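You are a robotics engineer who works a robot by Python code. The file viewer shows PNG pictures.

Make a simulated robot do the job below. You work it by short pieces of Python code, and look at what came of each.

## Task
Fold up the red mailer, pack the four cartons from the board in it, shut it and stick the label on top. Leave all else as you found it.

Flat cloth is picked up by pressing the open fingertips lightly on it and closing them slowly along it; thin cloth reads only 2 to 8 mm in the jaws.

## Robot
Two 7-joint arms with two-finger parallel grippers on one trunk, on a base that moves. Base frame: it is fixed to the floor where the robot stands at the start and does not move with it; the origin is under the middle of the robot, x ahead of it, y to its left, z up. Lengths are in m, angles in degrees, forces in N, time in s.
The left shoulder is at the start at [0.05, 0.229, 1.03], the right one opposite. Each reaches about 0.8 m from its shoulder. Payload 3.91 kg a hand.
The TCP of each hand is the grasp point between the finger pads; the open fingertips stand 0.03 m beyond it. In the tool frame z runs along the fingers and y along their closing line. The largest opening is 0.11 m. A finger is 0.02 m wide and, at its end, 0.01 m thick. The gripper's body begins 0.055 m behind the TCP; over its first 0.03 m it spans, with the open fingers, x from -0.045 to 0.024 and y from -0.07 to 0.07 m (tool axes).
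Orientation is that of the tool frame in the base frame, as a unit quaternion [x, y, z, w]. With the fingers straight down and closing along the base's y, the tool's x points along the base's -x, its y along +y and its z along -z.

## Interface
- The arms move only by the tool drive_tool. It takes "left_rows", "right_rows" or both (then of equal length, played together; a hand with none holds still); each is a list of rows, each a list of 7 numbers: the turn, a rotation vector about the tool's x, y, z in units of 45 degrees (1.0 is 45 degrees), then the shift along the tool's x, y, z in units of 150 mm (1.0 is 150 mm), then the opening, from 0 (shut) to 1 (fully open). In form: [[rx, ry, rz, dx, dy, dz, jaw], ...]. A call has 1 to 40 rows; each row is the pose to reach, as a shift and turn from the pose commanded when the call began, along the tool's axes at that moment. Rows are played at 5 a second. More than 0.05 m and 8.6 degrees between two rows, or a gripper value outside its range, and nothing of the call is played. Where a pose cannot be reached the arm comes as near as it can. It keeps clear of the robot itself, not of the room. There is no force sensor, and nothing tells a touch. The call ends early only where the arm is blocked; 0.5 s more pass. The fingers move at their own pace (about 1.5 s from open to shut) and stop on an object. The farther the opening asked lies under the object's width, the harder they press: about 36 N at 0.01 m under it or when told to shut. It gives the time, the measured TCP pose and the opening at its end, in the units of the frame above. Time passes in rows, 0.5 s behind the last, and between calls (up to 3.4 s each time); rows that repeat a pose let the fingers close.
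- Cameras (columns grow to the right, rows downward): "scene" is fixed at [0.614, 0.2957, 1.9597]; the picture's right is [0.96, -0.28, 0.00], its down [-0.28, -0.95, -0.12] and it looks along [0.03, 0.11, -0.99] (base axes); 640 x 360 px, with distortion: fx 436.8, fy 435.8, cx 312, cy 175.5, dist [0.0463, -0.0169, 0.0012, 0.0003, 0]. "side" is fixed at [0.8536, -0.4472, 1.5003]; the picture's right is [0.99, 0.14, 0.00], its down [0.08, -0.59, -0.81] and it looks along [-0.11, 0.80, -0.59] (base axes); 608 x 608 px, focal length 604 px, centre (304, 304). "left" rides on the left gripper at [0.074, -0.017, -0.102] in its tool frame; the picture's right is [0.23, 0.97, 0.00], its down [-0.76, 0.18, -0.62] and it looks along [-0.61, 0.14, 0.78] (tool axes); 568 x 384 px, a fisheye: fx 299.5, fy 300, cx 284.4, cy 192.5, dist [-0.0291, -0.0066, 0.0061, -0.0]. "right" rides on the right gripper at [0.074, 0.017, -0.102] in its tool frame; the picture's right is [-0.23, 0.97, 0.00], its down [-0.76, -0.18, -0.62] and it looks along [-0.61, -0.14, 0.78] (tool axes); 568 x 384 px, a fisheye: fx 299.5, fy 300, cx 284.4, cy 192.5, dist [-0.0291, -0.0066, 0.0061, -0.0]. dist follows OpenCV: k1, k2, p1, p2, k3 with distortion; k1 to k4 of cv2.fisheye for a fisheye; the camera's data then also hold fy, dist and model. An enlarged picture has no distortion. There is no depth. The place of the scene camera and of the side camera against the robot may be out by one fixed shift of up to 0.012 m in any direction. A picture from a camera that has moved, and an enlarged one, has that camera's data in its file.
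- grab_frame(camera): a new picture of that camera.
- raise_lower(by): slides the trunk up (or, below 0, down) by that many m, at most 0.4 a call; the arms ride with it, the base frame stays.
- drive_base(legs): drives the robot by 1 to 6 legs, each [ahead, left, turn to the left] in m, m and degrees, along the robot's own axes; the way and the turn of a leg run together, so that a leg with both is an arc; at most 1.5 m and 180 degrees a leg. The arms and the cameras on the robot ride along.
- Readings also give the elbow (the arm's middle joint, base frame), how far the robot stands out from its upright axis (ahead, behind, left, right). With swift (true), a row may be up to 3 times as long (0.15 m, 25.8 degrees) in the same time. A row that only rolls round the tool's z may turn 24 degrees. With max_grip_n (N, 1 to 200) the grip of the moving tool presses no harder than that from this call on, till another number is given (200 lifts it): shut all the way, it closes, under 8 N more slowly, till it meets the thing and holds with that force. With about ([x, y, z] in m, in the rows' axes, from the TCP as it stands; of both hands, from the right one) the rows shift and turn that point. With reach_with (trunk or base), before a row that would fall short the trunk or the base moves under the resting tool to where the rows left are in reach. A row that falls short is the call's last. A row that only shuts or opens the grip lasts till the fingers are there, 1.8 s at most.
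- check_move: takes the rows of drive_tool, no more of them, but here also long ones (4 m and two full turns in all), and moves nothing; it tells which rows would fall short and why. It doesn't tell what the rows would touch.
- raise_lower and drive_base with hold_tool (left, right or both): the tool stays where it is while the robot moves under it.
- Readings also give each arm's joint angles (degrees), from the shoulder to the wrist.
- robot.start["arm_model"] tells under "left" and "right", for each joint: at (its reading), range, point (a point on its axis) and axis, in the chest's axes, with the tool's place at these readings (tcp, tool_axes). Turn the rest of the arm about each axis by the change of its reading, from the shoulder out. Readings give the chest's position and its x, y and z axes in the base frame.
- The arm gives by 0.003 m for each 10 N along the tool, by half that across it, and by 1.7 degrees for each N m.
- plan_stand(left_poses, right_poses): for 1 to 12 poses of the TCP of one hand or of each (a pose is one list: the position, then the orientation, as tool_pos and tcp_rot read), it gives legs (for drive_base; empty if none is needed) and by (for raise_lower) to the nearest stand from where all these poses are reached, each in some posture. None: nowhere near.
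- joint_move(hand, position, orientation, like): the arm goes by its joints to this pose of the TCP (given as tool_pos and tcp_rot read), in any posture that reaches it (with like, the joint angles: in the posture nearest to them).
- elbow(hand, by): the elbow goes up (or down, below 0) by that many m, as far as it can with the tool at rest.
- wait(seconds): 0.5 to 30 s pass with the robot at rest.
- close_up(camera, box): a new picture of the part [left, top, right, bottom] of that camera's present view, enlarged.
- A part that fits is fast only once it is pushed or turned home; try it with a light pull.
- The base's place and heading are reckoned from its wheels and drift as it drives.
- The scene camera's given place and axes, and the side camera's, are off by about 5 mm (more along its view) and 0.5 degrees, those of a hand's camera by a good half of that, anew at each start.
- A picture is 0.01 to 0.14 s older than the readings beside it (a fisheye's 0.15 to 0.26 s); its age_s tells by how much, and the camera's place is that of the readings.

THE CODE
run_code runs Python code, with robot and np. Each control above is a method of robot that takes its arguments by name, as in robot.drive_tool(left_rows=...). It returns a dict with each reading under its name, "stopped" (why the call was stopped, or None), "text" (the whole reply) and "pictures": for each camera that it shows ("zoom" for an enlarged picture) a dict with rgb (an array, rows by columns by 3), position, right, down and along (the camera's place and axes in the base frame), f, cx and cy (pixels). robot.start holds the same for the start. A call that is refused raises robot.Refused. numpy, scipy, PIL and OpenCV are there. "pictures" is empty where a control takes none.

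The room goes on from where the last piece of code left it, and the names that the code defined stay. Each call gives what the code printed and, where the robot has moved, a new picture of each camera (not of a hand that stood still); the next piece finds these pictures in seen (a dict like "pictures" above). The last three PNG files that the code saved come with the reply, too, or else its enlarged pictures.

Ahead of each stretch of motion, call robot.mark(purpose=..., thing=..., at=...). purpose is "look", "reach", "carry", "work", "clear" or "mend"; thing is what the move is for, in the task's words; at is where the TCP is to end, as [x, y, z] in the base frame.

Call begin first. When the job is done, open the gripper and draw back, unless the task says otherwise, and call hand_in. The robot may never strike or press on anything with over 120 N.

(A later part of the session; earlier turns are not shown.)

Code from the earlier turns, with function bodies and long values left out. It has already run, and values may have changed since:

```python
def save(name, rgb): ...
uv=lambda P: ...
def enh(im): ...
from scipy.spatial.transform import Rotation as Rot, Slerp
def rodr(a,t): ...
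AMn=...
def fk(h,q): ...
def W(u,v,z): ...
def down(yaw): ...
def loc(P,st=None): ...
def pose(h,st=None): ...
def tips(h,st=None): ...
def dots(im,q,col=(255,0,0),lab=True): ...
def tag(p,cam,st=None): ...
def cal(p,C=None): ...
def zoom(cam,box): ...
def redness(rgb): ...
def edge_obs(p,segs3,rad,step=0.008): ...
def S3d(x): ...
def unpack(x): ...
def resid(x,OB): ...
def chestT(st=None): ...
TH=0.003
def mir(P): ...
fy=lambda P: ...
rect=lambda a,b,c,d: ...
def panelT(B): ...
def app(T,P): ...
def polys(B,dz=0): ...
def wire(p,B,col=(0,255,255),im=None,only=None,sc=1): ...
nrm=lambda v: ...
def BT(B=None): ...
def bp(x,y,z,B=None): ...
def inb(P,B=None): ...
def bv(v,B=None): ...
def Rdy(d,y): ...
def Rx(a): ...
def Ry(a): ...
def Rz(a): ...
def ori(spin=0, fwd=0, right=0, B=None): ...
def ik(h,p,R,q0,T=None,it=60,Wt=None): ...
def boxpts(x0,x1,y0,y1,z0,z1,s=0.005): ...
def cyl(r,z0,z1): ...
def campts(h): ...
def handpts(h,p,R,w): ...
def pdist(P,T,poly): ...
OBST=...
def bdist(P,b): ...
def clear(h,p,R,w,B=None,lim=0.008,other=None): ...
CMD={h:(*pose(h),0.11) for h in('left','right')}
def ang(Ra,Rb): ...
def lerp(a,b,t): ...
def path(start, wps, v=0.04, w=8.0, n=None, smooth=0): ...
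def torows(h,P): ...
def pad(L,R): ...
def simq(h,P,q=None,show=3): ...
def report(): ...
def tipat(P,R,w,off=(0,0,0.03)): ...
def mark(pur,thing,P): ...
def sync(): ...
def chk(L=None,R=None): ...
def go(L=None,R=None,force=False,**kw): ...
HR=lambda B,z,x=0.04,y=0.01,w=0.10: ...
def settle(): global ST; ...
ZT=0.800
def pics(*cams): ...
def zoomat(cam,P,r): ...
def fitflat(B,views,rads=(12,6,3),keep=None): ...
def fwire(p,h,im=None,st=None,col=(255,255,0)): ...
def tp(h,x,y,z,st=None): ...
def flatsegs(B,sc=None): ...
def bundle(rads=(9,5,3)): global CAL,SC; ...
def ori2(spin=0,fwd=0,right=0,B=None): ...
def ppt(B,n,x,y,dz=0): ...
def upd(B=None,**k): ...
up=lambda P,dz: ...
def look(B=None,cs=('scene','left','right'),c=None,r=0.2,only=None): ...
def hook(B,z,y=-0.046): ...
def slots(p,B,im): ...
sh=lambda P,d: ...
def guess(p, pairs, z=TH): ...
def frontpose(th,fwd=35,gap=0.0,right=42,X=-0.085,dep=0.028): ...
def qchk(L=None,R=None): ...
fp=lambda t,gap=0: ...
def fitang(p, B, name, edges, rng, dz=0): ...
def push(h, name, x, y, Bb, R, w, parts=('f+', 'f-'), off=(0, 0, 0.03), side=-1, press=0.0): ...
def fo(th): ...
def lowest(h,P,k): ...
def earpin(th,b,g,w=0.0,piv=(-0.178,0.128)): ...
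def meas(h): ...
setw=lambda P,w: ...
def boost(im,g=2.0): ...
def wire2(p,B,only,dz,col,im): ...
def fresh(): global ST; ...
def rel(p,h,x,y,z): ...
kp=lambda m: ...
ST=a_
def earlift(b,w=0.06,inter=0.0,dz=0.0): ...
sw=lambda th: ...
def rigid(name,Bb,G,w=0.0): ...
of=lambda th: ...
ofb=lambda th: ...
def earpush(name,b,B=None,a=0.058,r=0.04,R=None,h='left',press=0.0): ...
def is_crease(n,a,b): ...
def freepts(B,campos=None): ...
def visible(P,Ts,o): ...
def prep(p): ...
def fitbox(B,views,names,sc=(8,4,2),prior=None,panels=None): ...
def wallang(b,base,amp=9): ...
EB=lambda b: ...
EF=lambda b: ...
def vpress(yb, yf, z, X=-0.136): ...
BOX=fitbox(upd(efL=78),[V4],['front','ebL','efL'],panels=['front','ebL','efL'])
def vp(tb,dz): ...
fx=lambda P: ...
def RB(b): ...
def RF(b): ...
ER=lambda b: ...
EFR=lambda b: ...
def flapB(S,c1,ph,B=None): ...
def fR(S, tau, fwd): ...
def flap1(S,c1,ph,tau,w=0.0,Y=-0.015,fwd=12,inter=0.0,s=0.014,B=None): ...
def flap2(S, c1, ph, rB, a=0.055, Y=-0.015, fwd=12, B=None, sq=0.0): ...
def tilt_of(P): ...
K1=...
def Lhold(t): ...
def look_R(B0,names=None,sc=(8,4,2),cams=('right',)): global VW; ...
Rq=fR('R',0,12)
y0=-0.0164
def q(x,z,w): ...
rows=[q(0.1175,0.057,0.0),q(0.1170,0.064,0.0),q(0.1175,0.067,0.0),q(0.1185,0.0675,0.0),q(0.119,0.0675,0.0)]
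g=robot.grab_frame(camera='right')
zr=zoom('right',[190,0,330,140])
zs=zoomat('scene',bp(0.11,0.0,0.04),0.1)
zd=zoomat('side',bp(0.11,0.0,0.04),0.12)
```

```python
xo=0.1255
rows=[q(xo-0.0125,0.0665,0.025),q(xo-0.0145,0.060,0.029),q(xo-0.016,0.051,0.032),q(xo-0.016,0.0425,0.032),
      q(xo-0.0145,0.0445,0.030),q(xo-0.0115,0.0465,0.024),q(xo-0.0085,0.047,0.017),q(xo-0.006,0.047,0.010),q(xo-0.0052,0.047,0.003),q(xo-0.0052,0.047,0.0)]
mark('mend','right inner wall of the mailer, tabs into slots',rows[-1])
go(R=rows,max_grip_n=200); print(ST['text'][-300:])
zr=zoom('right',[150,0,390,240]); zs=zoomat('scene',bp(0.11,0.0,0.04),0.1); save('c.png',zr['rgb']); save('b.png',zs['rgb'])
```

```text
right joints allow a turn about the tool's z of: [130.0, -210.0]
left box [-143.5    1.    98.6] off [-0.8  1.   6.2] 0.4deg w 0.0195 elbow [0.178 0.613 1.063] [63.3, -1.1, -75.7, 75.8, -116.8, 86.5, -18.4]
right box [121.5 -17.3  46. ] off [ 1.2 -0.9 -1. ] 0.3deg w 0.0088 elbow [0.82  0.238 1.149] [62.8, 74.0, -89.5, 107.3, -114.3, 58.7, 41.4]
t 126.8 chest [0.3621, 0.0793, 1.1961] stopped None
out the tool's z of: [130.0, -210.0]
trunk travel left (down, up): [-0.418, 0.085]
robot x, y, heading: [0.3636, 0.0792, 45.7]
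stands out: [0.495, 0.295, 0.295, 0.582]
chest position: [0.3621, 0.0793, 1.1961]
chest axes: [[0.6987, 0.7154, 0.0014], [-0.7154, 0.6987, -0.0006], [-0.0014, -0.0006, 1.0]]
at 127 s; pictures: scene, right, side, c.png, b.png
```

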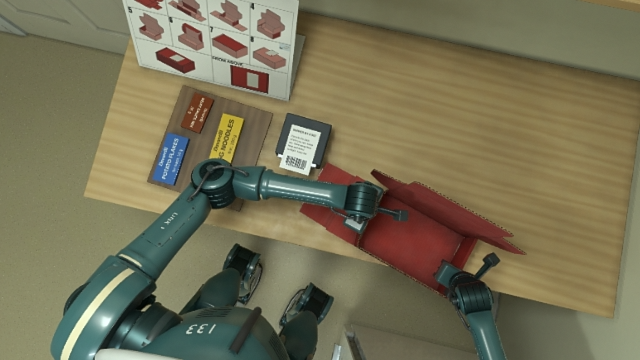

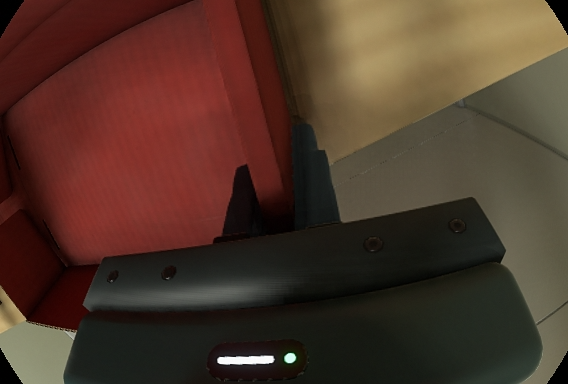

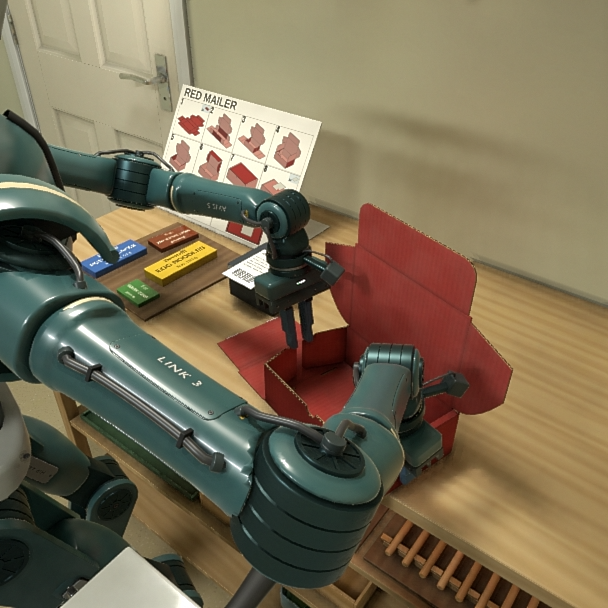

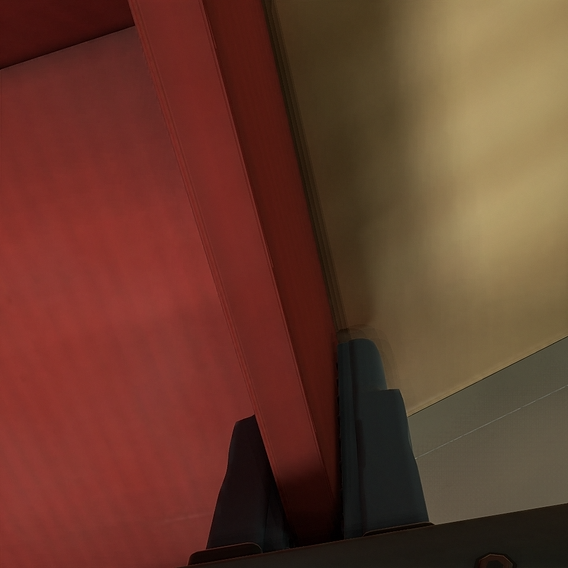

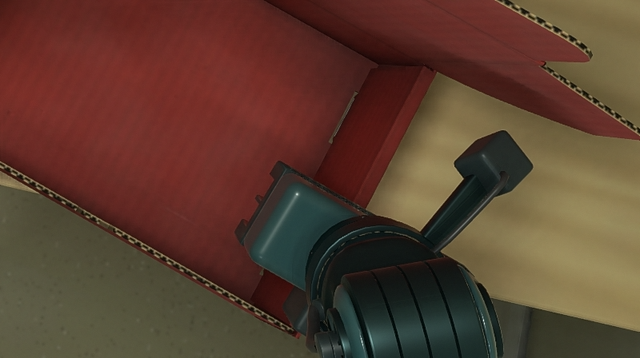

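```python
print(ST['text'])
zs=zoomat('scene',bp(0.116,0.04,0.02),0.05); zs0=zoomat('scene',bp(0.116,-0.045,0.02),0.05)
save('b.png',np.vstack([boost(zs['rgb']) if 0 else zs['rgb'],zs0['rgb']]))
l=zoomat('left',bp(0.116,0,0.02),0.09); save('c.png',np.clip(l['rgb']*1.8,0,255))
```

```text
clock: 126.8
left_tool_pos: [0.7477, 0.3176, 0.8986]
left_tcp_rot: [0.922, -0.377, 0.084, 0.031]
left_gripper_width: 0.0195
left_joint angles: [63.3, -1.1, -75.7, 75.8, -116.8, 86.5, -18.4]
left_elbow: [0.4464, 0.4559, 1.0628]
right_tool_pos: [0.921, 0.1162, 0.846]
right_tcp_rot: [0.92, 0.377, 0.098, -0.038]
right_gripper_width: 0.0088
right_joint angles: [62.8, 74.0, -89.5, 107.3, -114.3, 58.7, 41.4]
right_elbow: [0.8354, -0.1784, 1.1491]
right joints allow a turn about the tool's z of: [130.0, -210.0]
trunk travel left (down, up): [-0.418, 0.085]
robot x, y, heading: [0.3636, 0.0792, 45.7]
stands out: [0.495, 0.295, 0.295, 0.582]
chest position: [0.3621, 0.0793, 1.1961]
chest axes: [[0.6987, 0.7154, 0.0014], [-0.7154, 0.6987, -0.0006], [-0.0014, -0.0006, 1.0]]
Traceback (most recent call last):
  File "code99", line 5, in <module>
    l=zoomat('left',bp(0.116,0,0.02),0.09); save('c.png',np.clip(l['rgb']*1.8,0,255))
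  File "code31", line 5, in zoomat
    return zoom(cam,[max(0,q[:,0].min()),max(0,q[:,1].min()),min(Wd,q[:,0].max()),min(H,q[:,1].max())])
  File "code23", line 16, in zoom
    def zoom(cam,box): return tag(robot.close_up(camera=cam,box=[int(round(b)) for b in box])['pictures']['zoom'],cam)
                                  ~~~~~~~~~~~~~~^^^^^^^^^^^^^^^^^^^^^^^^^^^^^^^^^^^^^^^^^^^^^
Refused: -128 is not a number from 0 to 384
at 127 s; pictures: b.png
```

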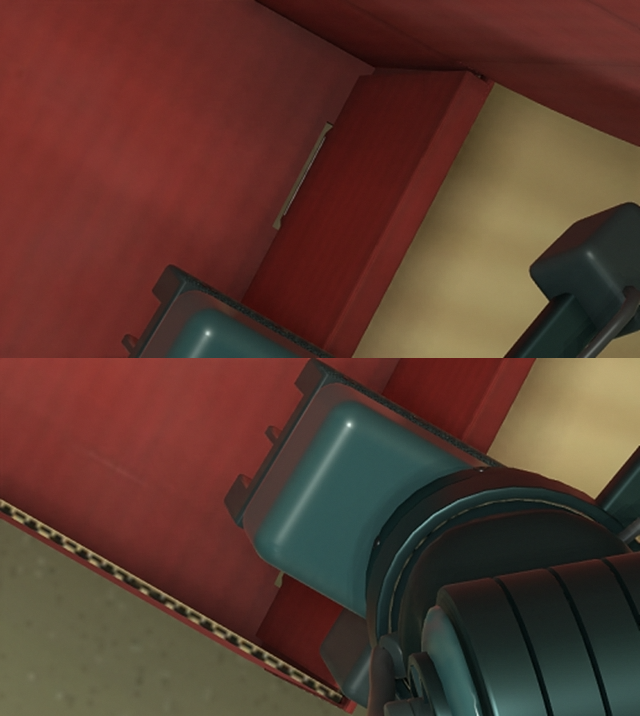

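```python
z_before=zs
xq=xo-0.0052
rows=[q(xq,0.046,0.0),q(xq,0.042,0.0),q(xq,0.038,0.0),q(xq,0.035,0.0)]
mark('work','right inner wall of the mailer, tabs into slots',rows[-1])
go(R=rows,max_grip_n=10); print(ST['text'][-200:])
zs=zoomat('scene',bp(0.116,0.04,0.02),0.05)
save('b.png',np.vstack([z_before['rgb'],zs['rgb']])); zr=zoom('right',[150,0,390,240]); save('c.png',zr['rgb'])
```

```text
right joints allow a turn about the tool's z of: [130.0, -210.0]
left box [-143.7    0.9   98.7] off [-1.   0.9  6.3] 0.7deg w 0.0198 elbow [0.178 0.613 1.063] [63.2, -1.1, -75.7, 75.7, -116.8, 86.5, -18.4]
right box [122.4 -16.   39.9] off [2.1 0.4 4.9] 0.5deg w 0.0092 elbow [0.823 0.238 1.148] [62.0, 73.4, -89.6, 106.4, -115.0, 57.8, 41.6]
t 128.1 chest [0.3614, 0.0791, 1.1969] stopped None
ng: [0.3636, 0.0792, 45.7]
stands out: [0.494, 0.295, 0.295, 0.581]
chest position: [0.3614, 0.0791, 1.1969]
chest axes: [[0.6985, 0.7156, 0.0019], [-0.7156, 0.6985, -0.0011], [-0.0021, -0.0006, 1.0]]
at 128 s; pictures: scene, right, side, b.png, c.png
```

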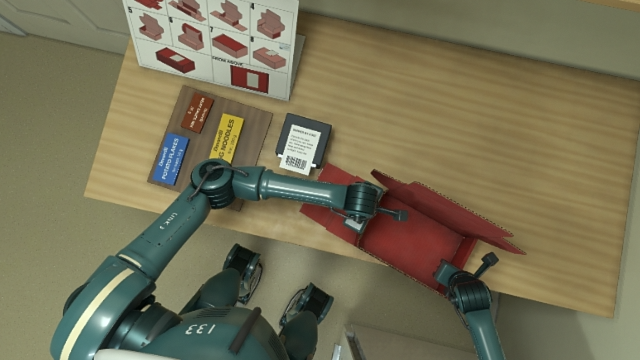

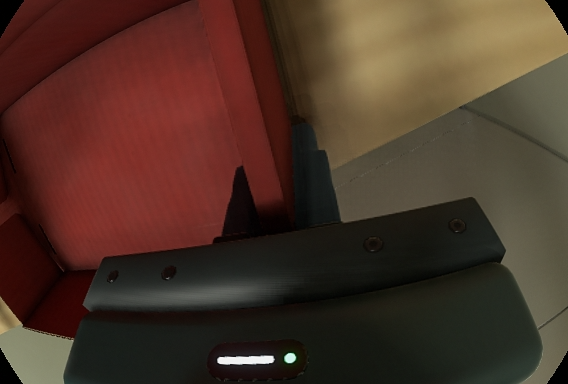

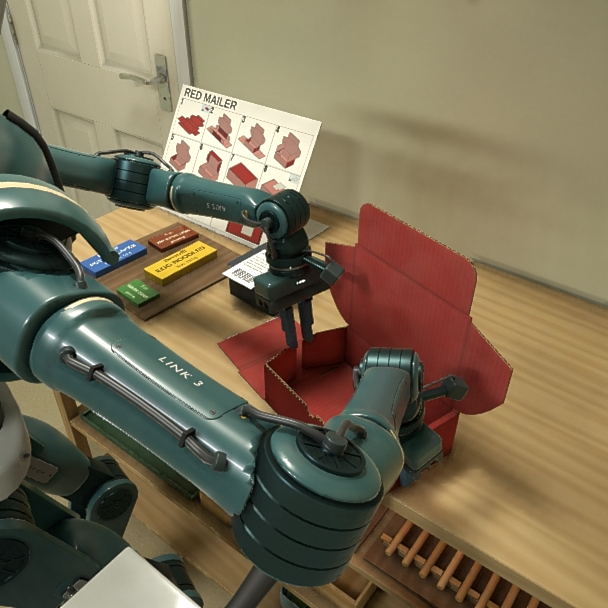

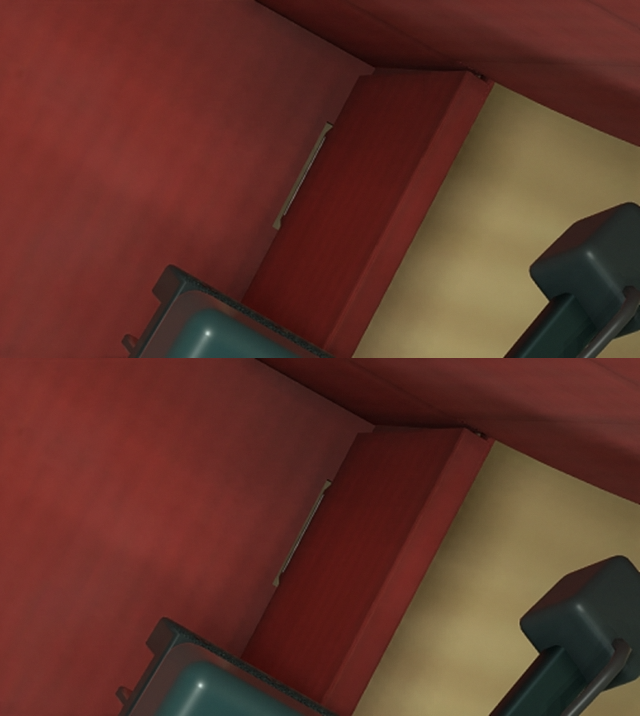

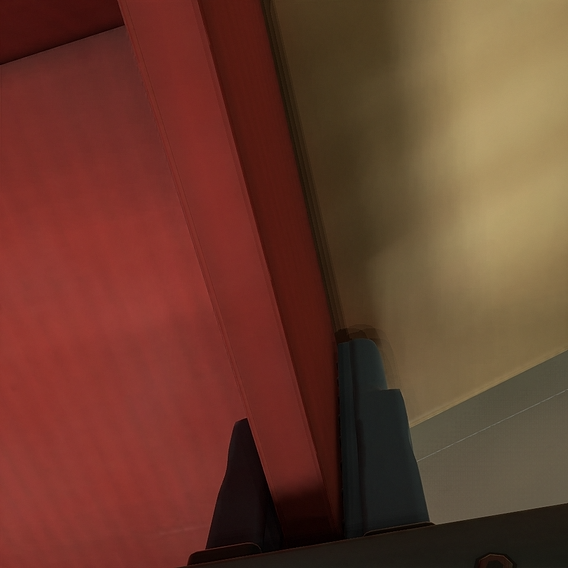

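```python
z_before=zs
rows=[q(xq,0.039,0.004),q(xq-0.0005,0.040,0.016),q(xq-0.001,0.040,0.024)]
mark('work','right inner wall of the mailer, check that the tabs hold',rows[-1])
go(R=rows,max_grip_n=200)
zs=zoomat('scene',bp(0.116,0.04,0.02),0.05)
save('b.png',np.vstack([z_before['rgb'],zs['rgb']])); zr=zoom('right',[150,0,390,240]); save('c.png',zr['rgb'])
```

```text
right joints allow a turn about the tool's z of: [130.0, -210.0]
left box [-143.7    0.9   98.6] off [-1.   1.   6.2] 0.4deg w 0.02 elbow [0.178 0.613 1.063] [63.3, -1.1, -75.7, 75.8, -116.7, 86.6, -18.3]
right box [120.2 -16.4  38.8] off [ 0.9 -0.  -1.2] 0.4deg w 0.0237 elbow [0.823 0.238 1.148] [62.0, 73.3, -89.6, 106.7, -114.8, 58.0, 41.8]
t 129.0 chest [0.3607, 0.08, 1.1956] stopped None
at 129 s; pictures: scene, right, side, b.png, c.png
```

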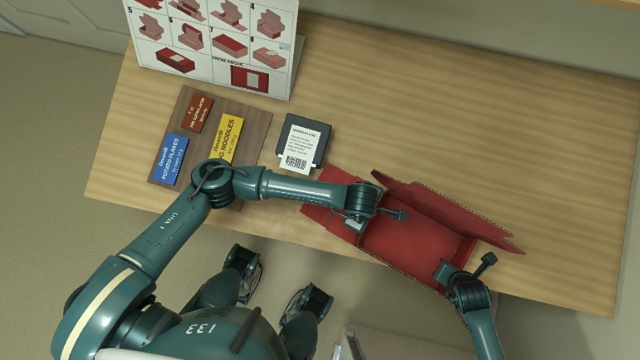

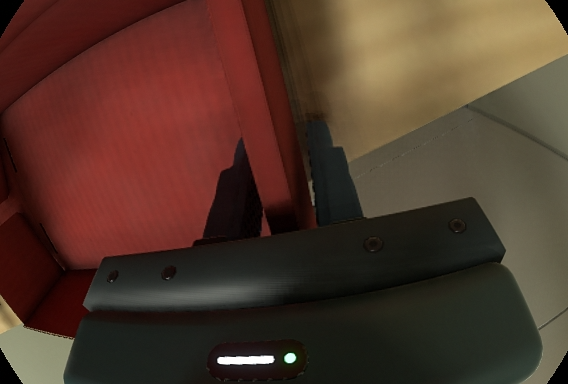

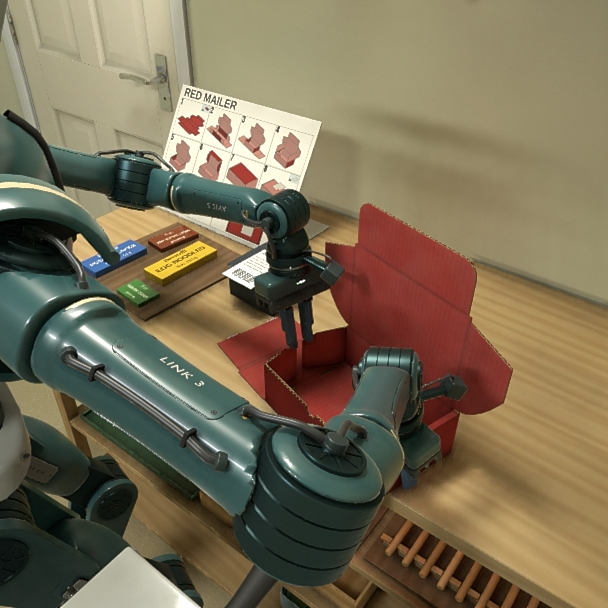

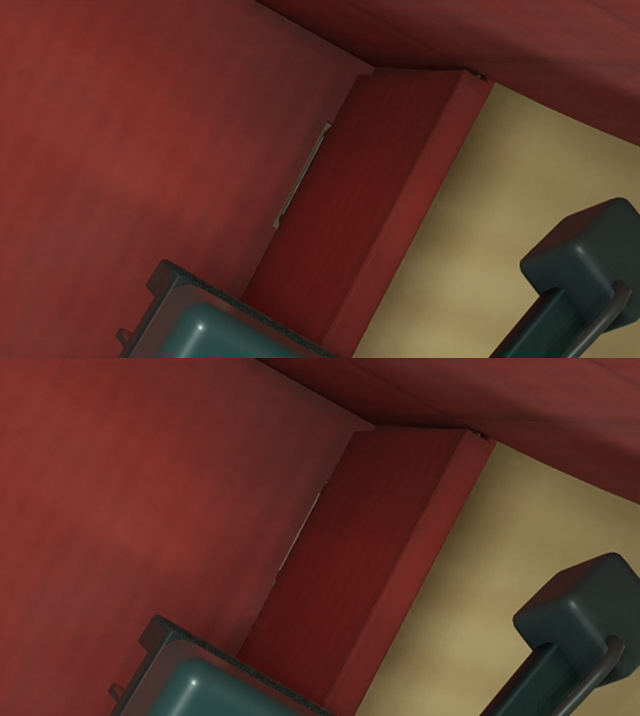

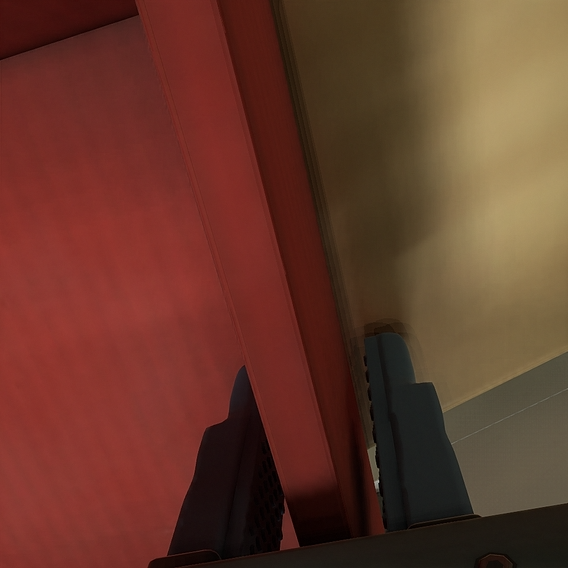

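```python
def RL(tau,B,fwd=0): return ori(0,fwd,tau,B)      # A = f-, the inner finger, on the +X side
def lf1(c1,ph,tau,w,B,Y=0.0,inter=0.0,s=0.014):
    Bb=flapB('L',c1,ph,B);R=RL(tau,B)
    if c1+ph+tau<=90: return tipat(ppt(Bb,'inL',-0.290,Y,-TH/2),R,w,(0,-(w/2+0.01-inter),0.03-s))
    return push('left','inL',-(0.290-s-0.002),Y,Bb,R,w,parts=('f-',),off=(0,-(w/2+0.01),0.03),press=inter)
def lf2(c1,ph,rB,a,B,Y=0.0):
    Bb=flapB('L',c1,ph,B)
    PA=inb(ppt(Bb,'inL',-(0.2112+a),Y,-TH/2),B);PB=inb(ppt(Bb,'outL',-(0.1227+rB),Y,-TH/2),B)
    d=PB-PA;tau=np.degrees(np.arctan2(-d[2],-d[0]));w=np.hypot(d[0],d[2])
    return tipat(bp(*((PA+PB)/2),B),RL(tau,B),w)
K2L=[(55,86,.068,.055),(62,82,.068,.055),(74,72,.068,.055),(84,63,.068,.055),(88.5,62,.068,.055),(89,75,.068,.055),(89,90,.066,.055),(89,105,.062,.056),(89,120,.050,.060),(89,135,.036,.064),(89,150,.023,.068),(89,160,.0175,.070)]
def leftplan(B,h=0.028):
    P=[]
    for k in K1:
        Bz=upd(B,z=ZT+h*max(0,1-k[0]/15));P.append((lf1(*k,Bz),flapB('L',k[0],k[1],Bz)))
    for k in K2L: P.append((lf2(*k,B),flapB('L',k[0],k[1],B)))
    return P
for u_,v_,y_ in[(0.56,0.607,3),(0.60,0.607,2),(0.64,0.605,0)]:
    B=upd(u=u_,v=v_,yaw=y_,front=85,back=85,outR=90,spR=90,inR=90,ebR=90,efR=90,ebL=90,efL=90)
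    P=leftplan(B); pre=sh(P[0][0],bv([-0.015,0,0],B))
    rows=[up(CMD['left'],0.04)]+[lerp(up(CMD['left'],0.04),up(pre,0.1),t) for t in(.33,.66,1)]+[pre]+[p for p,_ in P]
    print(u_,v_,y_,qchk(rows))
    simq('left',rows,show=4)
    for p,Bb in P:
        c={a:b for a,b in clear('left',*p,B=Bb,lim=0.015).items() if not(a[0]=='f' and a[-1]=='L')}
        if c: print(Bb['outL'],Bb['inL']*2,c)
    print('flap-label',min(bdist(np.vstack([np.linspace(a,b,10) for n in('outL','inL') for a,b in zip(polys(Bb)[n],np.roll(polys(Bb)[n],-1,0))]),OBST['label']).min() for _,Bb in P))
```

```text
0.56 0.607 3 (True, '')
left 0 [  66   -2  -74   77 -114   90  -17] err 0mm 0 elbow [0.18 0.62 1.08]
left 4 [  49   55  -84  126 -125   62  -88] err 0mm 0 elbow [-0.12  0.56  1.07]
left 8 [  55   49  -80  128 -120   71  -83] err 0mm 0 elbow [-0.09  0.59  1.07]
left 12 [  52   44  -75  127 -123   56  -82] err 0mm 0 elbow [-0.07  0.59  1.05]
left 16 [  44   39  -75  119 -131   40  -85] err 0mm 0 elbow [-0.05  0.57  1.02]
left 20 [  57   22  -78  109 -125   67  -78] err 0mm 0 elbow [0.05 0.62 1.04]
left 24 [  64    6  -85   89 -117   86  -79] err 0mm 0 elbow [0.14 0.62 1.06]
left 26 [  63    4  -87   86 -117   87  -80] err 0mm 0 elbow [0.15 0.62 1.05]
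0 0.0 {'f+:table': 8.0, 'f-:table': 11.4}
flap-label 0.019988595089746042
0.6 0.607 2 (True, '')
left 0 [  66   -2  -74   77 -114   90  -17] err 0mm 0 elbow [0.18 0.62 1.08]
left 4 [  52   47  -84  122 -125   65  -86] err 0mm 0 elbow [-0.08  0.58  1.06]
left 8 [  58   41  -81  123 -120   72  -82] err 0mm 0 elbow [-0.05  0.61  1.07]
left 12 [  54   36  -76  121 -124   58  -81] err 0mm 0 elbow [-0.02  0.61  1.05]
left 16 [  46   32  -76  113 -131   41  -85] err 0mm 0 elbow [-0.01  0.59  1.01]
left 20 [  59   15  -79  101 -125   67  -80] err 0mm 0 elbow [0.09 0.62 1.04]
left 24 [  65   -2  -85   79 -116   85  -82] err 0mm 0 elbow [0.18 0.61 1.07]
left 26 [  64   -3  -87   75 -116   86  -83] err 0mm 0 elbow [0.19 0.61 1.06]
0 0.0 {'f+:table': 8.0, 'f-:table': 11.4}
flap-label 0.02011613918256118
0.64 0.605 0 (True, '')
left 0 [  66   -2  -74   77 -114   90  -17] err 0mm 0 elbow [0.18 0.62 1.08]
left 4 [  54   39  -85  116 -123   66  -87] err 0mm 0 elbow [-0.04  0.6   1.05]
left 8 [  60   33  -82  116 -119   73  -83] err 0mm 0 elbow [-0.01  0.62  1.06]
left 12 [  56   28  -76  113 -123   59  -83] err 0mm 0 elbow [0.02 0.62 1.04]
left 16 [  48   25  -76  106 -129   42  -88] err 0mm 0 elbow [0.03 0.59 1.01]
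left 20 [  61    8  -79   92 -123   65  -83] err 0mm 0 elbow [0.13 0.62 1.05]
left 24 [  66  -10  -86   67 -115   83  -88] err 0mm 0 elbow [0.22 0.6  1.08]
left 26 [  65  -12  -88   63 -115   84  -89] err 0mm 0 elbow [0.23 0.59 1.07]
0 0.0 {'f+:table': 8.0, 'f-:table': 11.4}
flap-label 0.0191965340839459
at 129 s; pictures: scene, side
```

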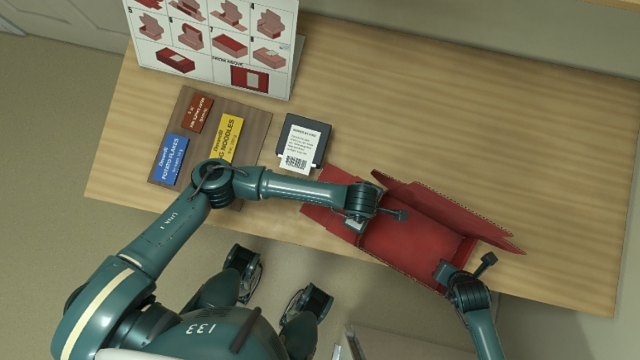

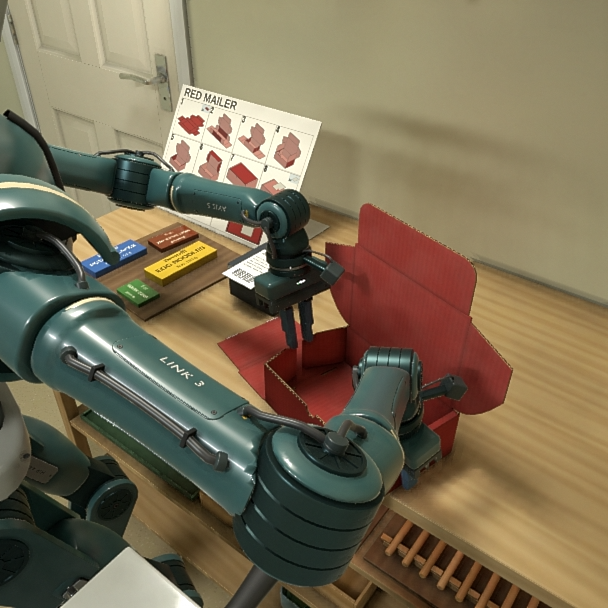

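```python
BOX.update(outR=90,spR=90,inR=90,ebR=90,efR=90)
BN=upd(u=0.56,v=0.607,yaw=3,front=85,back=85,ebL=76,efL=77)
HL=0.028
preL=sh(lf1(0,0,20,0,upd(BN,z=ZT+HL)),bv([-0.015,0,0.002],BN))
c=CMD['left']
w1=sh(c,bv([-0.003,-0.004,0.035]))
w2=lerp(w1,up(preL,0.10),0.8)
rows=path(c,[w1,w2,preL],v=0.03,w=7.5,smooth=2)
Bc=upd(front=85,back=86,ebL=76,efL=77)
for r_ in rows: print(np.round(uv(r_[0]),3),clear('left',*r_,B=Bc,lim=0.012))
mark('reach','left side flap of the mailer',rows[-1])
print(len(rows),qchk(rows))
```

```text
[0.5   0.629 0.917] {}
[0.474 0.625 0.926] {}
[0.447 0.621 0.929] {}
[0.42  0.617 0.932] {}
[0.393 0.613 0.933] {}
[0.366 0.609 0.934] {}
[0.34  0.605 0.931] {}
[0.313 0.601 0.925] {}
[0.288 0.597 0.913] {}
[0.268 0.594 0.893] {}
[0.254 0.592 0.867] {}
[0.241 0.59  0.842] {'f+:table': 10.0}
12 (True, '')
at 129 s; pictures: scene, side
```

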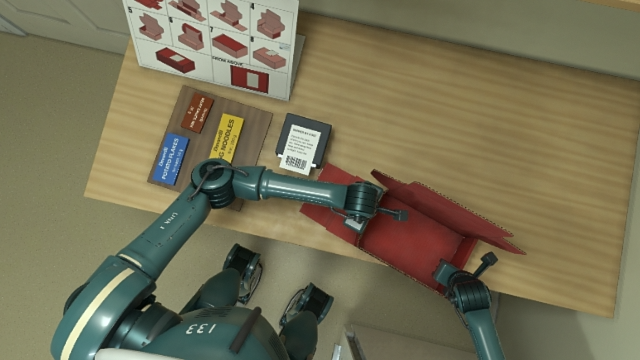

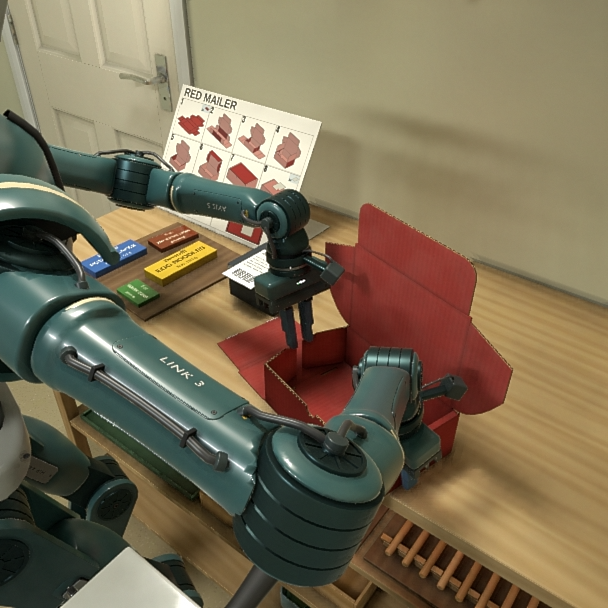

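```python
w0=up(c,0.010); w0b=sh(c,bv([-0.001,-0.001,0.024]))
rows=[w0]+path(w0b,[sh(c,bv([-0.01,-0.004,0.042])),w2,preL],v=0.03,w=7.5,smooth=2); rows.insert(1,w0b)
go(L=rows)
def look(B0,names,cams=(),sc=(8,4,2),c=(0,0.02,0.05),r=0.26):
    global VW
    VW=[zoomat('scene',bp(*c,B0),r),zoomat('side',bp(c[0],c[1],c[2]+0.04,B0),r)]+pics(*cams)
    return fitbox(B0,VW,names,sc=sc)
Bt=look(upd(front=85,back=85,ebL=76,efL=77),['u','v','yaw','front','back','lid','ebL','efL'])
zs=zoomat('scene',bp(0.116,0.04,0.02),0.05)
save('a.png',np.vstack([wire(VW[0],Bt),zs['rgb']])); save('b.png',wire(VW[1],Bt))
```

```text
left joints allow a turn about the tool's z of: [90.0, -320.0]
left box [-386.6 -118.3   41.3] off [ 0.1  0.9 -0.3] 0.2deg w 0.0 elbow [-0.12   0.564  1.075] [49.8, 55.6, -84.2, 126.6, -125.4, 61.7, -88.1]
right box [121.2 -16.3  39.6] off [ 1.9  0.1 -0.4] 0.4deg w 0.0237 elbow [0.823 0.238 1.148] [61.9, 73.3, -89.6, 106.6, -114.9, 57.8, 41.8]
t 133.0 chest [0.3628, 0.0807, 1.197] stopped None
{'u': 0.6461, 'v': 0.5889, 'yaw': -17.4, 'front': 88.8, 'back': 88.7, 'lid': 1.5, 'ebL': 72.0, 'efL': 73.9} 569 med 1.05
at 133 s; pictures: scene, left, side, a.png, b.png
```

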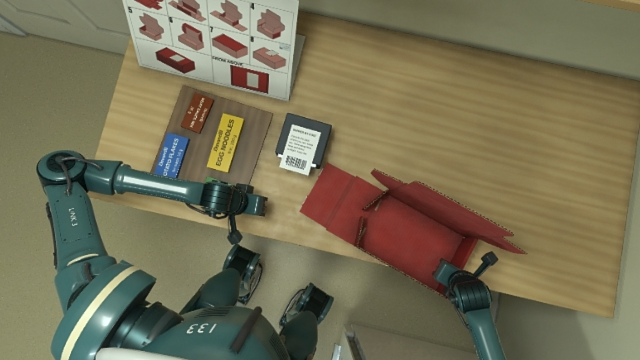

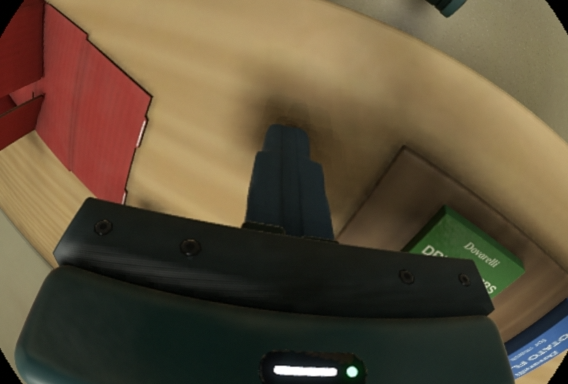

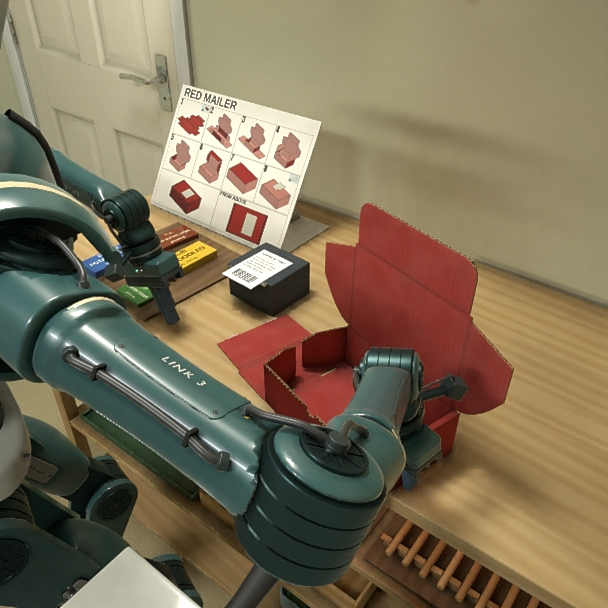

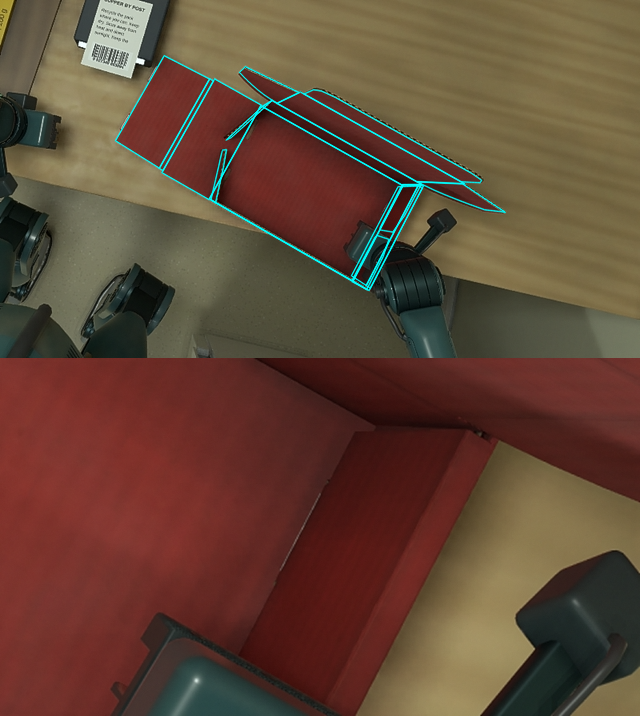

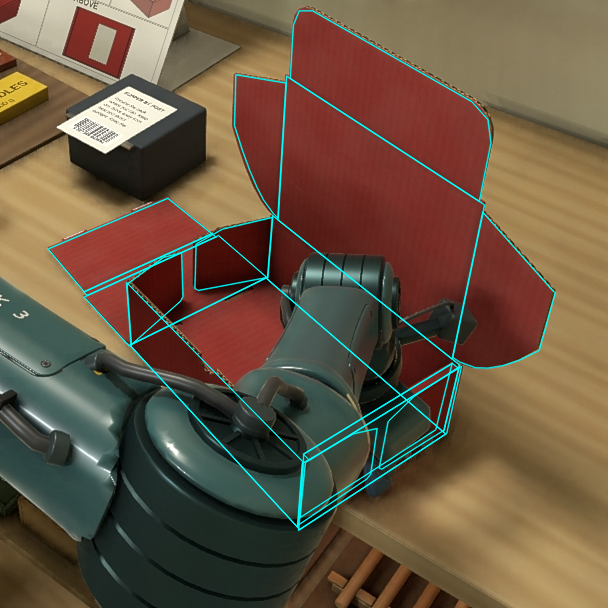

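```python
BOX.update(front=88.8,back=88.8,lid=1.2,ebL=72.5,efL=74)
def Ttilt(B,t,dz=0.0):
    R=Rot.from_rotvec([0,-np.radians(t),0]).as_matrix();p=np.array([-0.1227,0,0.0015]);M=np.eye(4);M[:3,:3]=R;M[:3,3]=p-R@p+[0,0,dz];return BT(B)@M
def Btilt(B,t,dz=0.0,**k):
    c=uv(app(Ttilt(B,t,dz),[0,0,0.0015]));return upd(B,u=c[0],v=c[1],z=c[2]-0.0015,ry=-t,**{'outL':t,**k})
GR=np.linalg.inv(BT());Gp=np.array([0.1194,-0.0164,0.040]);GR=GR[:3,:3]@Rq
def hR(B,t=0,dz=0.0,w=0.0): T=Ttilt(B,t,dz);return (app(T,Gp),T[:3,:3]@GR,w)
def earL(B,t,X=-0.1195,z=0.047,tilt=40,w=0.024,fwd=8):
    R=ori2(90,fwd,tilt,B);return tipat(app(Ttilt(B,t),[X,0,z]),R,w,(0.01,0,0.03))
B9=upd(u=0.57,v=0.567,yaw=12)
Bm=upd(u=0.655,v=0.568,yaw=-5)
Bseq=[BOX,Bm,B9]
def blerp(a,b,t): return upd(a,**{k:a[k]+(b[k]-a[k])*t for k in('u','v','yaw')})
for t in np.linspace(0,1,6):
    for a,b in((BOX,Bm),(Bm,B9)):
        Bb=blerp(a,b,t);P=np.vstack([np.linspace(p,q_,12) for n in('outL','inL') for p,q_ in zip(polys(Bb)[n],np.roll(polys(Bb)[n],-1,0))])
        print(round(t,1),'disp %.0f'%(bdist(P,OBST['disp']).min()*1e3),end=' | ')
    print()
Rr=[hR(BOX),hR(Bm,0,0.003),hR(B9)]+[hR(B9,t) for t in(10,20,30,40,43)]
print(qchk(None,Rr)); simq('right',Rr,show=1)
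Ll=[up(CMD['left'],0.06),up(earL(B9,0,X=-0.16),0.05),earL(B9,0,X=-0.155),earL(B9,0)]+[earL(B9,t) for t in(10,20,30,40)]
print(qchk(Ll)); simq('left',Ll,show=1)
for t in(0,20,40): print(t,clear('left',*earL(B9,t),B=Btilt(B9,t,ebL=91,efL=91),lim=0.015,other=hR(B9,t)))
```

```text
0.0 disp 3 | 0.0 disp 58 | 
0.2 disp 3 | 0.2 disp 75 | 
0.4 disp 10 | 0.4 disp 89 | 
0.6 disp 26 | 0.6 disp 96 | 
0.8 disp 42 | 0.8 disp 106 | 
1.0 disp 58 | 1.0 disp 113 | 
(True, '')
right 0 [  62   73  -90  107 -115   58   42] err 0mm 0 elbow [0.82 0.24 1.15]
right 1 [  63   75  -90  103 -109   56   23] err 0mm 0 elbow [0.82 0.23 1.15]
right 2 [  64   65  -90  106 -112   59   18] err 0mm 0 elbow [0.81 0.28 1.13]
right 3 [  68   65  -90  116 -122   70   28] err 0mm 0 elbow [0.82 0.29 1.14]
right 4 [  72   62  -91  124 -130   83   36] err 0mm 0 elbow [0.81 0.3  1.15]
right 5 [  76   56  -92  130 -134   98   43] err 0mm 0 elbow [0.8  0.34 1.15]
right 6 [  78   47  -93  134 -137  113   49] err 0mm 0 elbow [0.78 0.38 1.15]
right 7 [  85   43 -100  134 -134  115   55] err 0mm 0 elbow [0.77 0.4  1.17]
(False, 'left hand would fall short: row 3, 8 (row 3: joint 5 at its end (1 is at the shoulder); short by 0.003 m and 0.0 degrees; another posture of the arm reaches the last pose; with reach_with the robot looks for a place from which the')
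left 0 [  56   58  -80  133 -117   68  -86] err 0mm 0 elbow [-0.12  0.57  1.1 ]
left 1 [  29   27  -69  135 -161   79   18] err 0mm 0 elbow [-0.01  0.53  0.95]
left 2 [  47   31  -93  128 -164   65   38] err 1mm 1 elbow [-0.    0.59  1.01]
left 3 [  48   24  -92  122 -163   65   38] err 0mm 0 elbow [0.03 0.59 1.  ]
left 4 [  48   26  -93  123 -163   65   38] err 0mm 0 elbow [0.02 0.59 1.  ]
left 5 [  48   27  -93  124 -164   65   38] err 0mm 0 elbow [0.01 0.59 1.  ]
left 6 [  52   28  -98  125 -164   63   42] err 1mm 0 elbow [0.01 0.6  1.02]
left 7 [  47   30  -94  125 -164   63   38] err 1mm 1 elbow [0.   0.59 1.01]
0 {'f+:efL': -1.1, 'f-:ebL': -1.1}
20 {'f+:efL': -0.4, 'f-:ebL': -1.5}
40 {'f+:efL': -0.8, 'f-:ebL': -1.1}
at 133 s; pictures: scene, side
```

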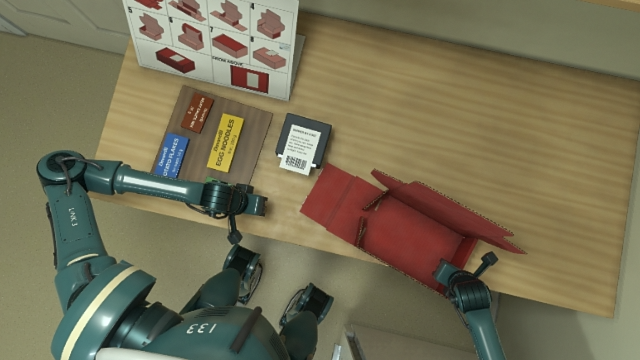

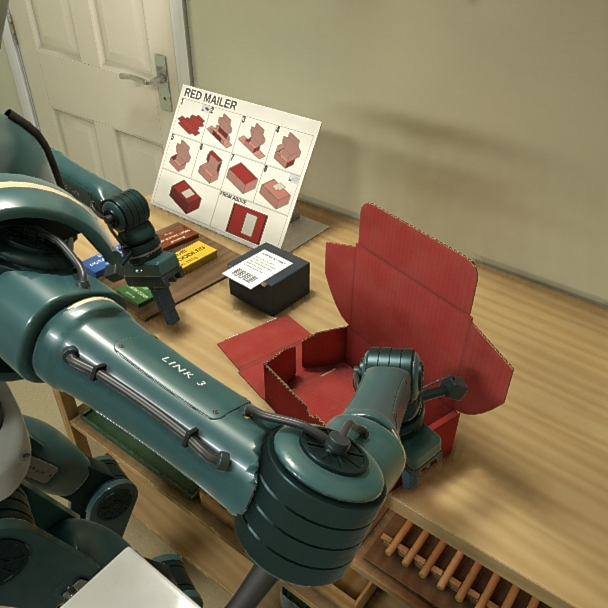

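```python
def lastq(h,P):
    q=np.array(ST[h+'_joint angles'],float);m=[];E=0
    for p,R,w in P:
        q,e,ea,J=ik(h,p,R,q);m.append(np.minimum(q-AMn[h]['rng'][:,0],AMn[h]['rng'][:,1]-q));E=max(E,e)
    m=np.min(m,0);return 'j%d margin %.0f err %.0f'%(m.argmin()+1,m.min(),E*1e3)
for u_ in(0.60,0.64,0.67):
  for y_,v_ in((12,0.567),(8,0.552)):
    B=upd(u=u_,v=v_,yaw=y_)
    Rr=[hR(BOX),hR(Bm,0,0.003),hR(B)]+[hR(B,t) for t in(10,20,30,40,43)]
    print(u_,y_,'R',lastq('right',Rr),qchk(None,Rr)[0],end=' ')
    for tl in(18,28):
        e=lambda t,**k:earL(B,t,tilt=tl,fwd=0,**k)
        P=leftplan(upd(B,outL=0),h=0)
        Ll=[up(CMD['left'],0.06),up(e(0,X=-0.16),0.05),e(0,X=-0.155),e(0)]+[e(t) for t in(20,40)]+[up(sh(e(40),bv([-0.03,0,0],B)),0.03),up(P[0][0],0.04)]+[p for p,_ in P]
        print('| L',tl,lastq('left',Ll),qchk(Ll)[0],clear('left',*e(40),B=Btilt(B,40,ebL=100,efL=100),lim=0.0,other=hR(B,40)).get('hands'),end=' ')
    print()
```

```text
0.6 12 R j6 margin 1 err 0 True | L 18 j5 margin 0 err 0 True None | L 28 j5 margin 0 err 0 True None 
0.6 8 R j6 margin 0 err 0 True | L 18 j5 margin 0 err 0 True None | L 28 j5 margin 0 err 0 True None 
0.64 12 R j6 margin 7 err 0 True | L 18 j5 margin 0 err 0 True None | L 28 j5 margin 0 err 0 True None 
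0.64 8 R j6 margin 3 err 0 True | L 18 j5 margin 0 err 0 True None | L 28 j5 margin 0 err 0 True None 
0.67 12 R j4 margin 11 err 0 True | L 18 j2 margin 0 err 0 True None | L 28 j2 margin 0 err 0 True None 
0.67 8 R j6 margin 8 err 0 True | L 18 j5 margin 0 err 0 True None | L 28 j5 margin 0 err 0 True None
at 133 s; pictures: scene, side
```

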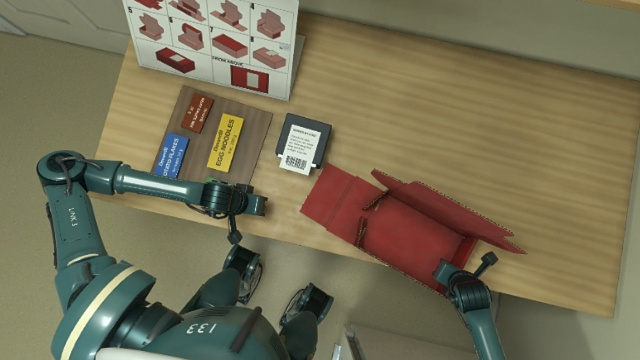

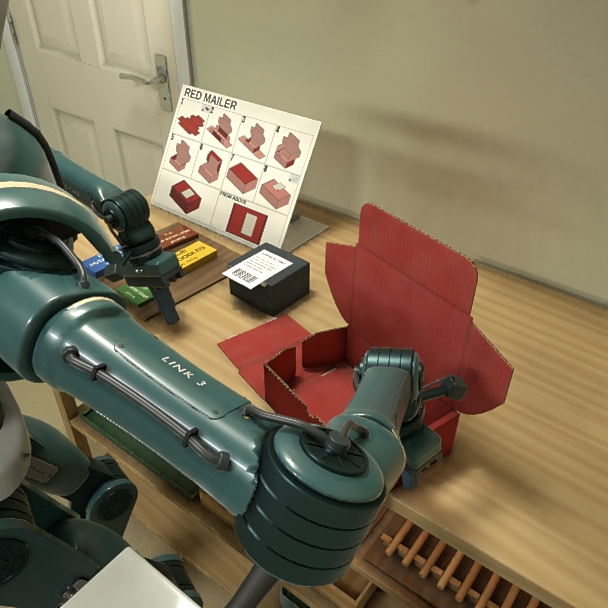

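```python
B9=upd(u=0.63,v=0.567,yaw=12); Bm=upd(u=0.657,v=0.570,yaw=-6)
eL=lambda t,B=None,**k:earL(B or B9,t,**{'tilt':24,'fwd':0,**k})
Bs=[BOX,BOX]+[blerp(BOX,Bm,t) for t in(0.15,0.45,0.75,1)]+[blerp(Bm,B9,t) for t in(0.22,0.44,0.66,0.86,1,1,1)]
dzs=[0,0,0.002,0.003,0.003,0.003,0.003,0.003,0.003,0.002,0,0,0]
Rr=[hR(B,0,dz) for B,dz in zip(Bs,dzs)]; Rr[0]=setw(Rr[0],0.010)
hov=eL(0,X=-0.160,z=0.050)
Ll=path(CMD['left'],[sh(CMD['left'],[0,0,0.03]),sh(hov,bv([-0.05,-0.02,0.02],B9)),hov],v=0.04,w=8,n=len(Rr),smooth=2)
print(len(Ll),len(Rr))
for l,r_,B in zip(Ll,Rr,Bs+[B9]*5): print(np.round(uv(l[0]),3),clear('left',*l,B=B,lim=0.015,other=r_))
print(qchk(Ll,Rr))
```

```text
14 13
[0.247 0.587 0.865] {}
[0.261 0.579 0.87 ] {}
[0.274 0.572 0.874] {}
[0.287 0.565 0.877] {}
[0.301 0.558 0.879] {}
[0.314 0.55  0.881] {}
[0.327 0.543 0.883] {}
[0.34  0.536 0.885] {}
[0.354 0.529 0.886] {}
[0.369 0.523 0.887] {}
[0.384 0.517 0.888] {}
[0.401 0.512 0.888] {}
[0.423 0.511 0.886] {}
(True, '')
at 133 s; pictures: scene, side
```

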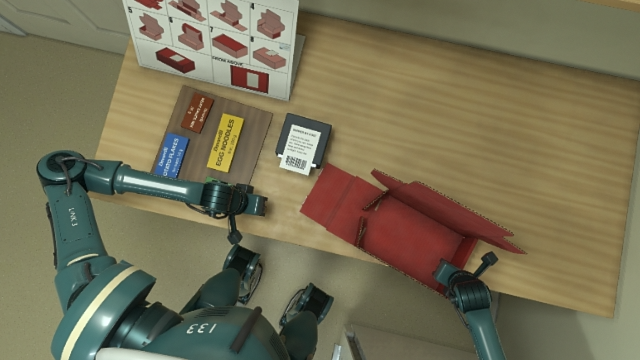

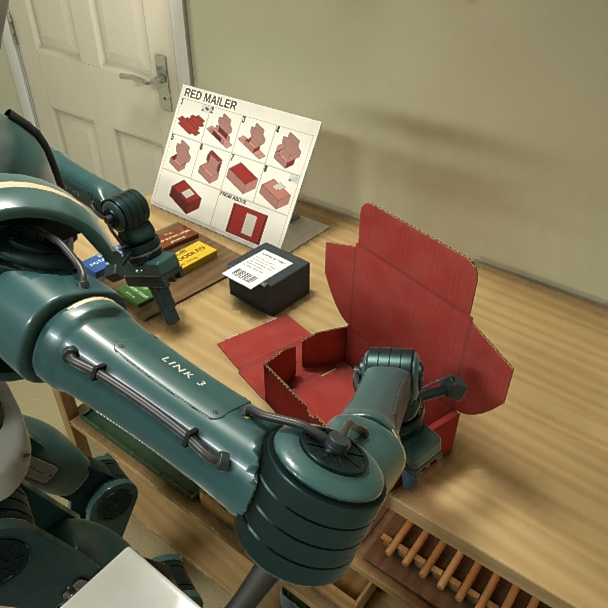

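```python
Bm=upd(u=0.665,v=0.570,yaw=-6)
Bs=[BOX,BOX,BOX]+[blerp(BOX,Bm,t) for t in(0.15,0.45,0.75,1)]+[blerp(Bm,B9,t) for t in(0.22,0.44,0.66,0.86,1,1,1)]
dzs=[0,0,0,0.002,0.003,0.003,0.003,0.003,0.003,0.003,0.002,0,0,0]
Rr=[hR(B,0,dz) for B,dz in zip(Bs,dzs)]; Rr[0]=setw(Rr[0],0.010)
mark('carry','red mailer, turned so its left flap is free',Rr[-1])
go(L=Ll,R=Rr,max_grip_n=200)
BOX.update(u=B9['u'],v=B9['v'],yaw=B9['yaw'])
Bt=look(BOX,['u','v','yaw','front','back','lid','ebL','efL','outL'],cams=('left',),c=(-0.06,0.02,0.04))
save('a.png',wire(VW[0],Bt)); save('b.png',wire(VW[1],Bt)); save('c.png',wire(VW[2],Bt,sc=2))
```

```text
left joints allow a turn about the tool's z of: [290.0, -170.0]
right joints allow a turn about the tool's z of: [170.0, -180.0]
left box [-165.4 -114.9   75.2] off [0.8 0.2 1.9] 0.3deg w 0.0237 elbow [0.095 0.544 0.956] [36.2, 10.0, -70.2, 112.1, -147.6, 88.5, 19.4]
right box [104.6  16.6  39.4] off [-0.  -0.2 -0.6] 0.2deg w 0.0089 elbow [0.818 0.266 1.142] [65.0, 68.2, -90.5, 98.3, -104.6, 56.1, 5.1]
t 137.1 chest [0.3618, 0.081, 1.1998] stopped None
{'u': 0.6296, 'v': 0.5673, 'yaw': 12.9, 'front': 89.0, 'back': 89.0, 'lid': 1.8, 'ebL': 72.4, 'efL': 75.0, 'outL': -0.9} 462 med 1.27
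at 137 s; pictures: scene, right, left, side, a.png, b.png, c.png
```

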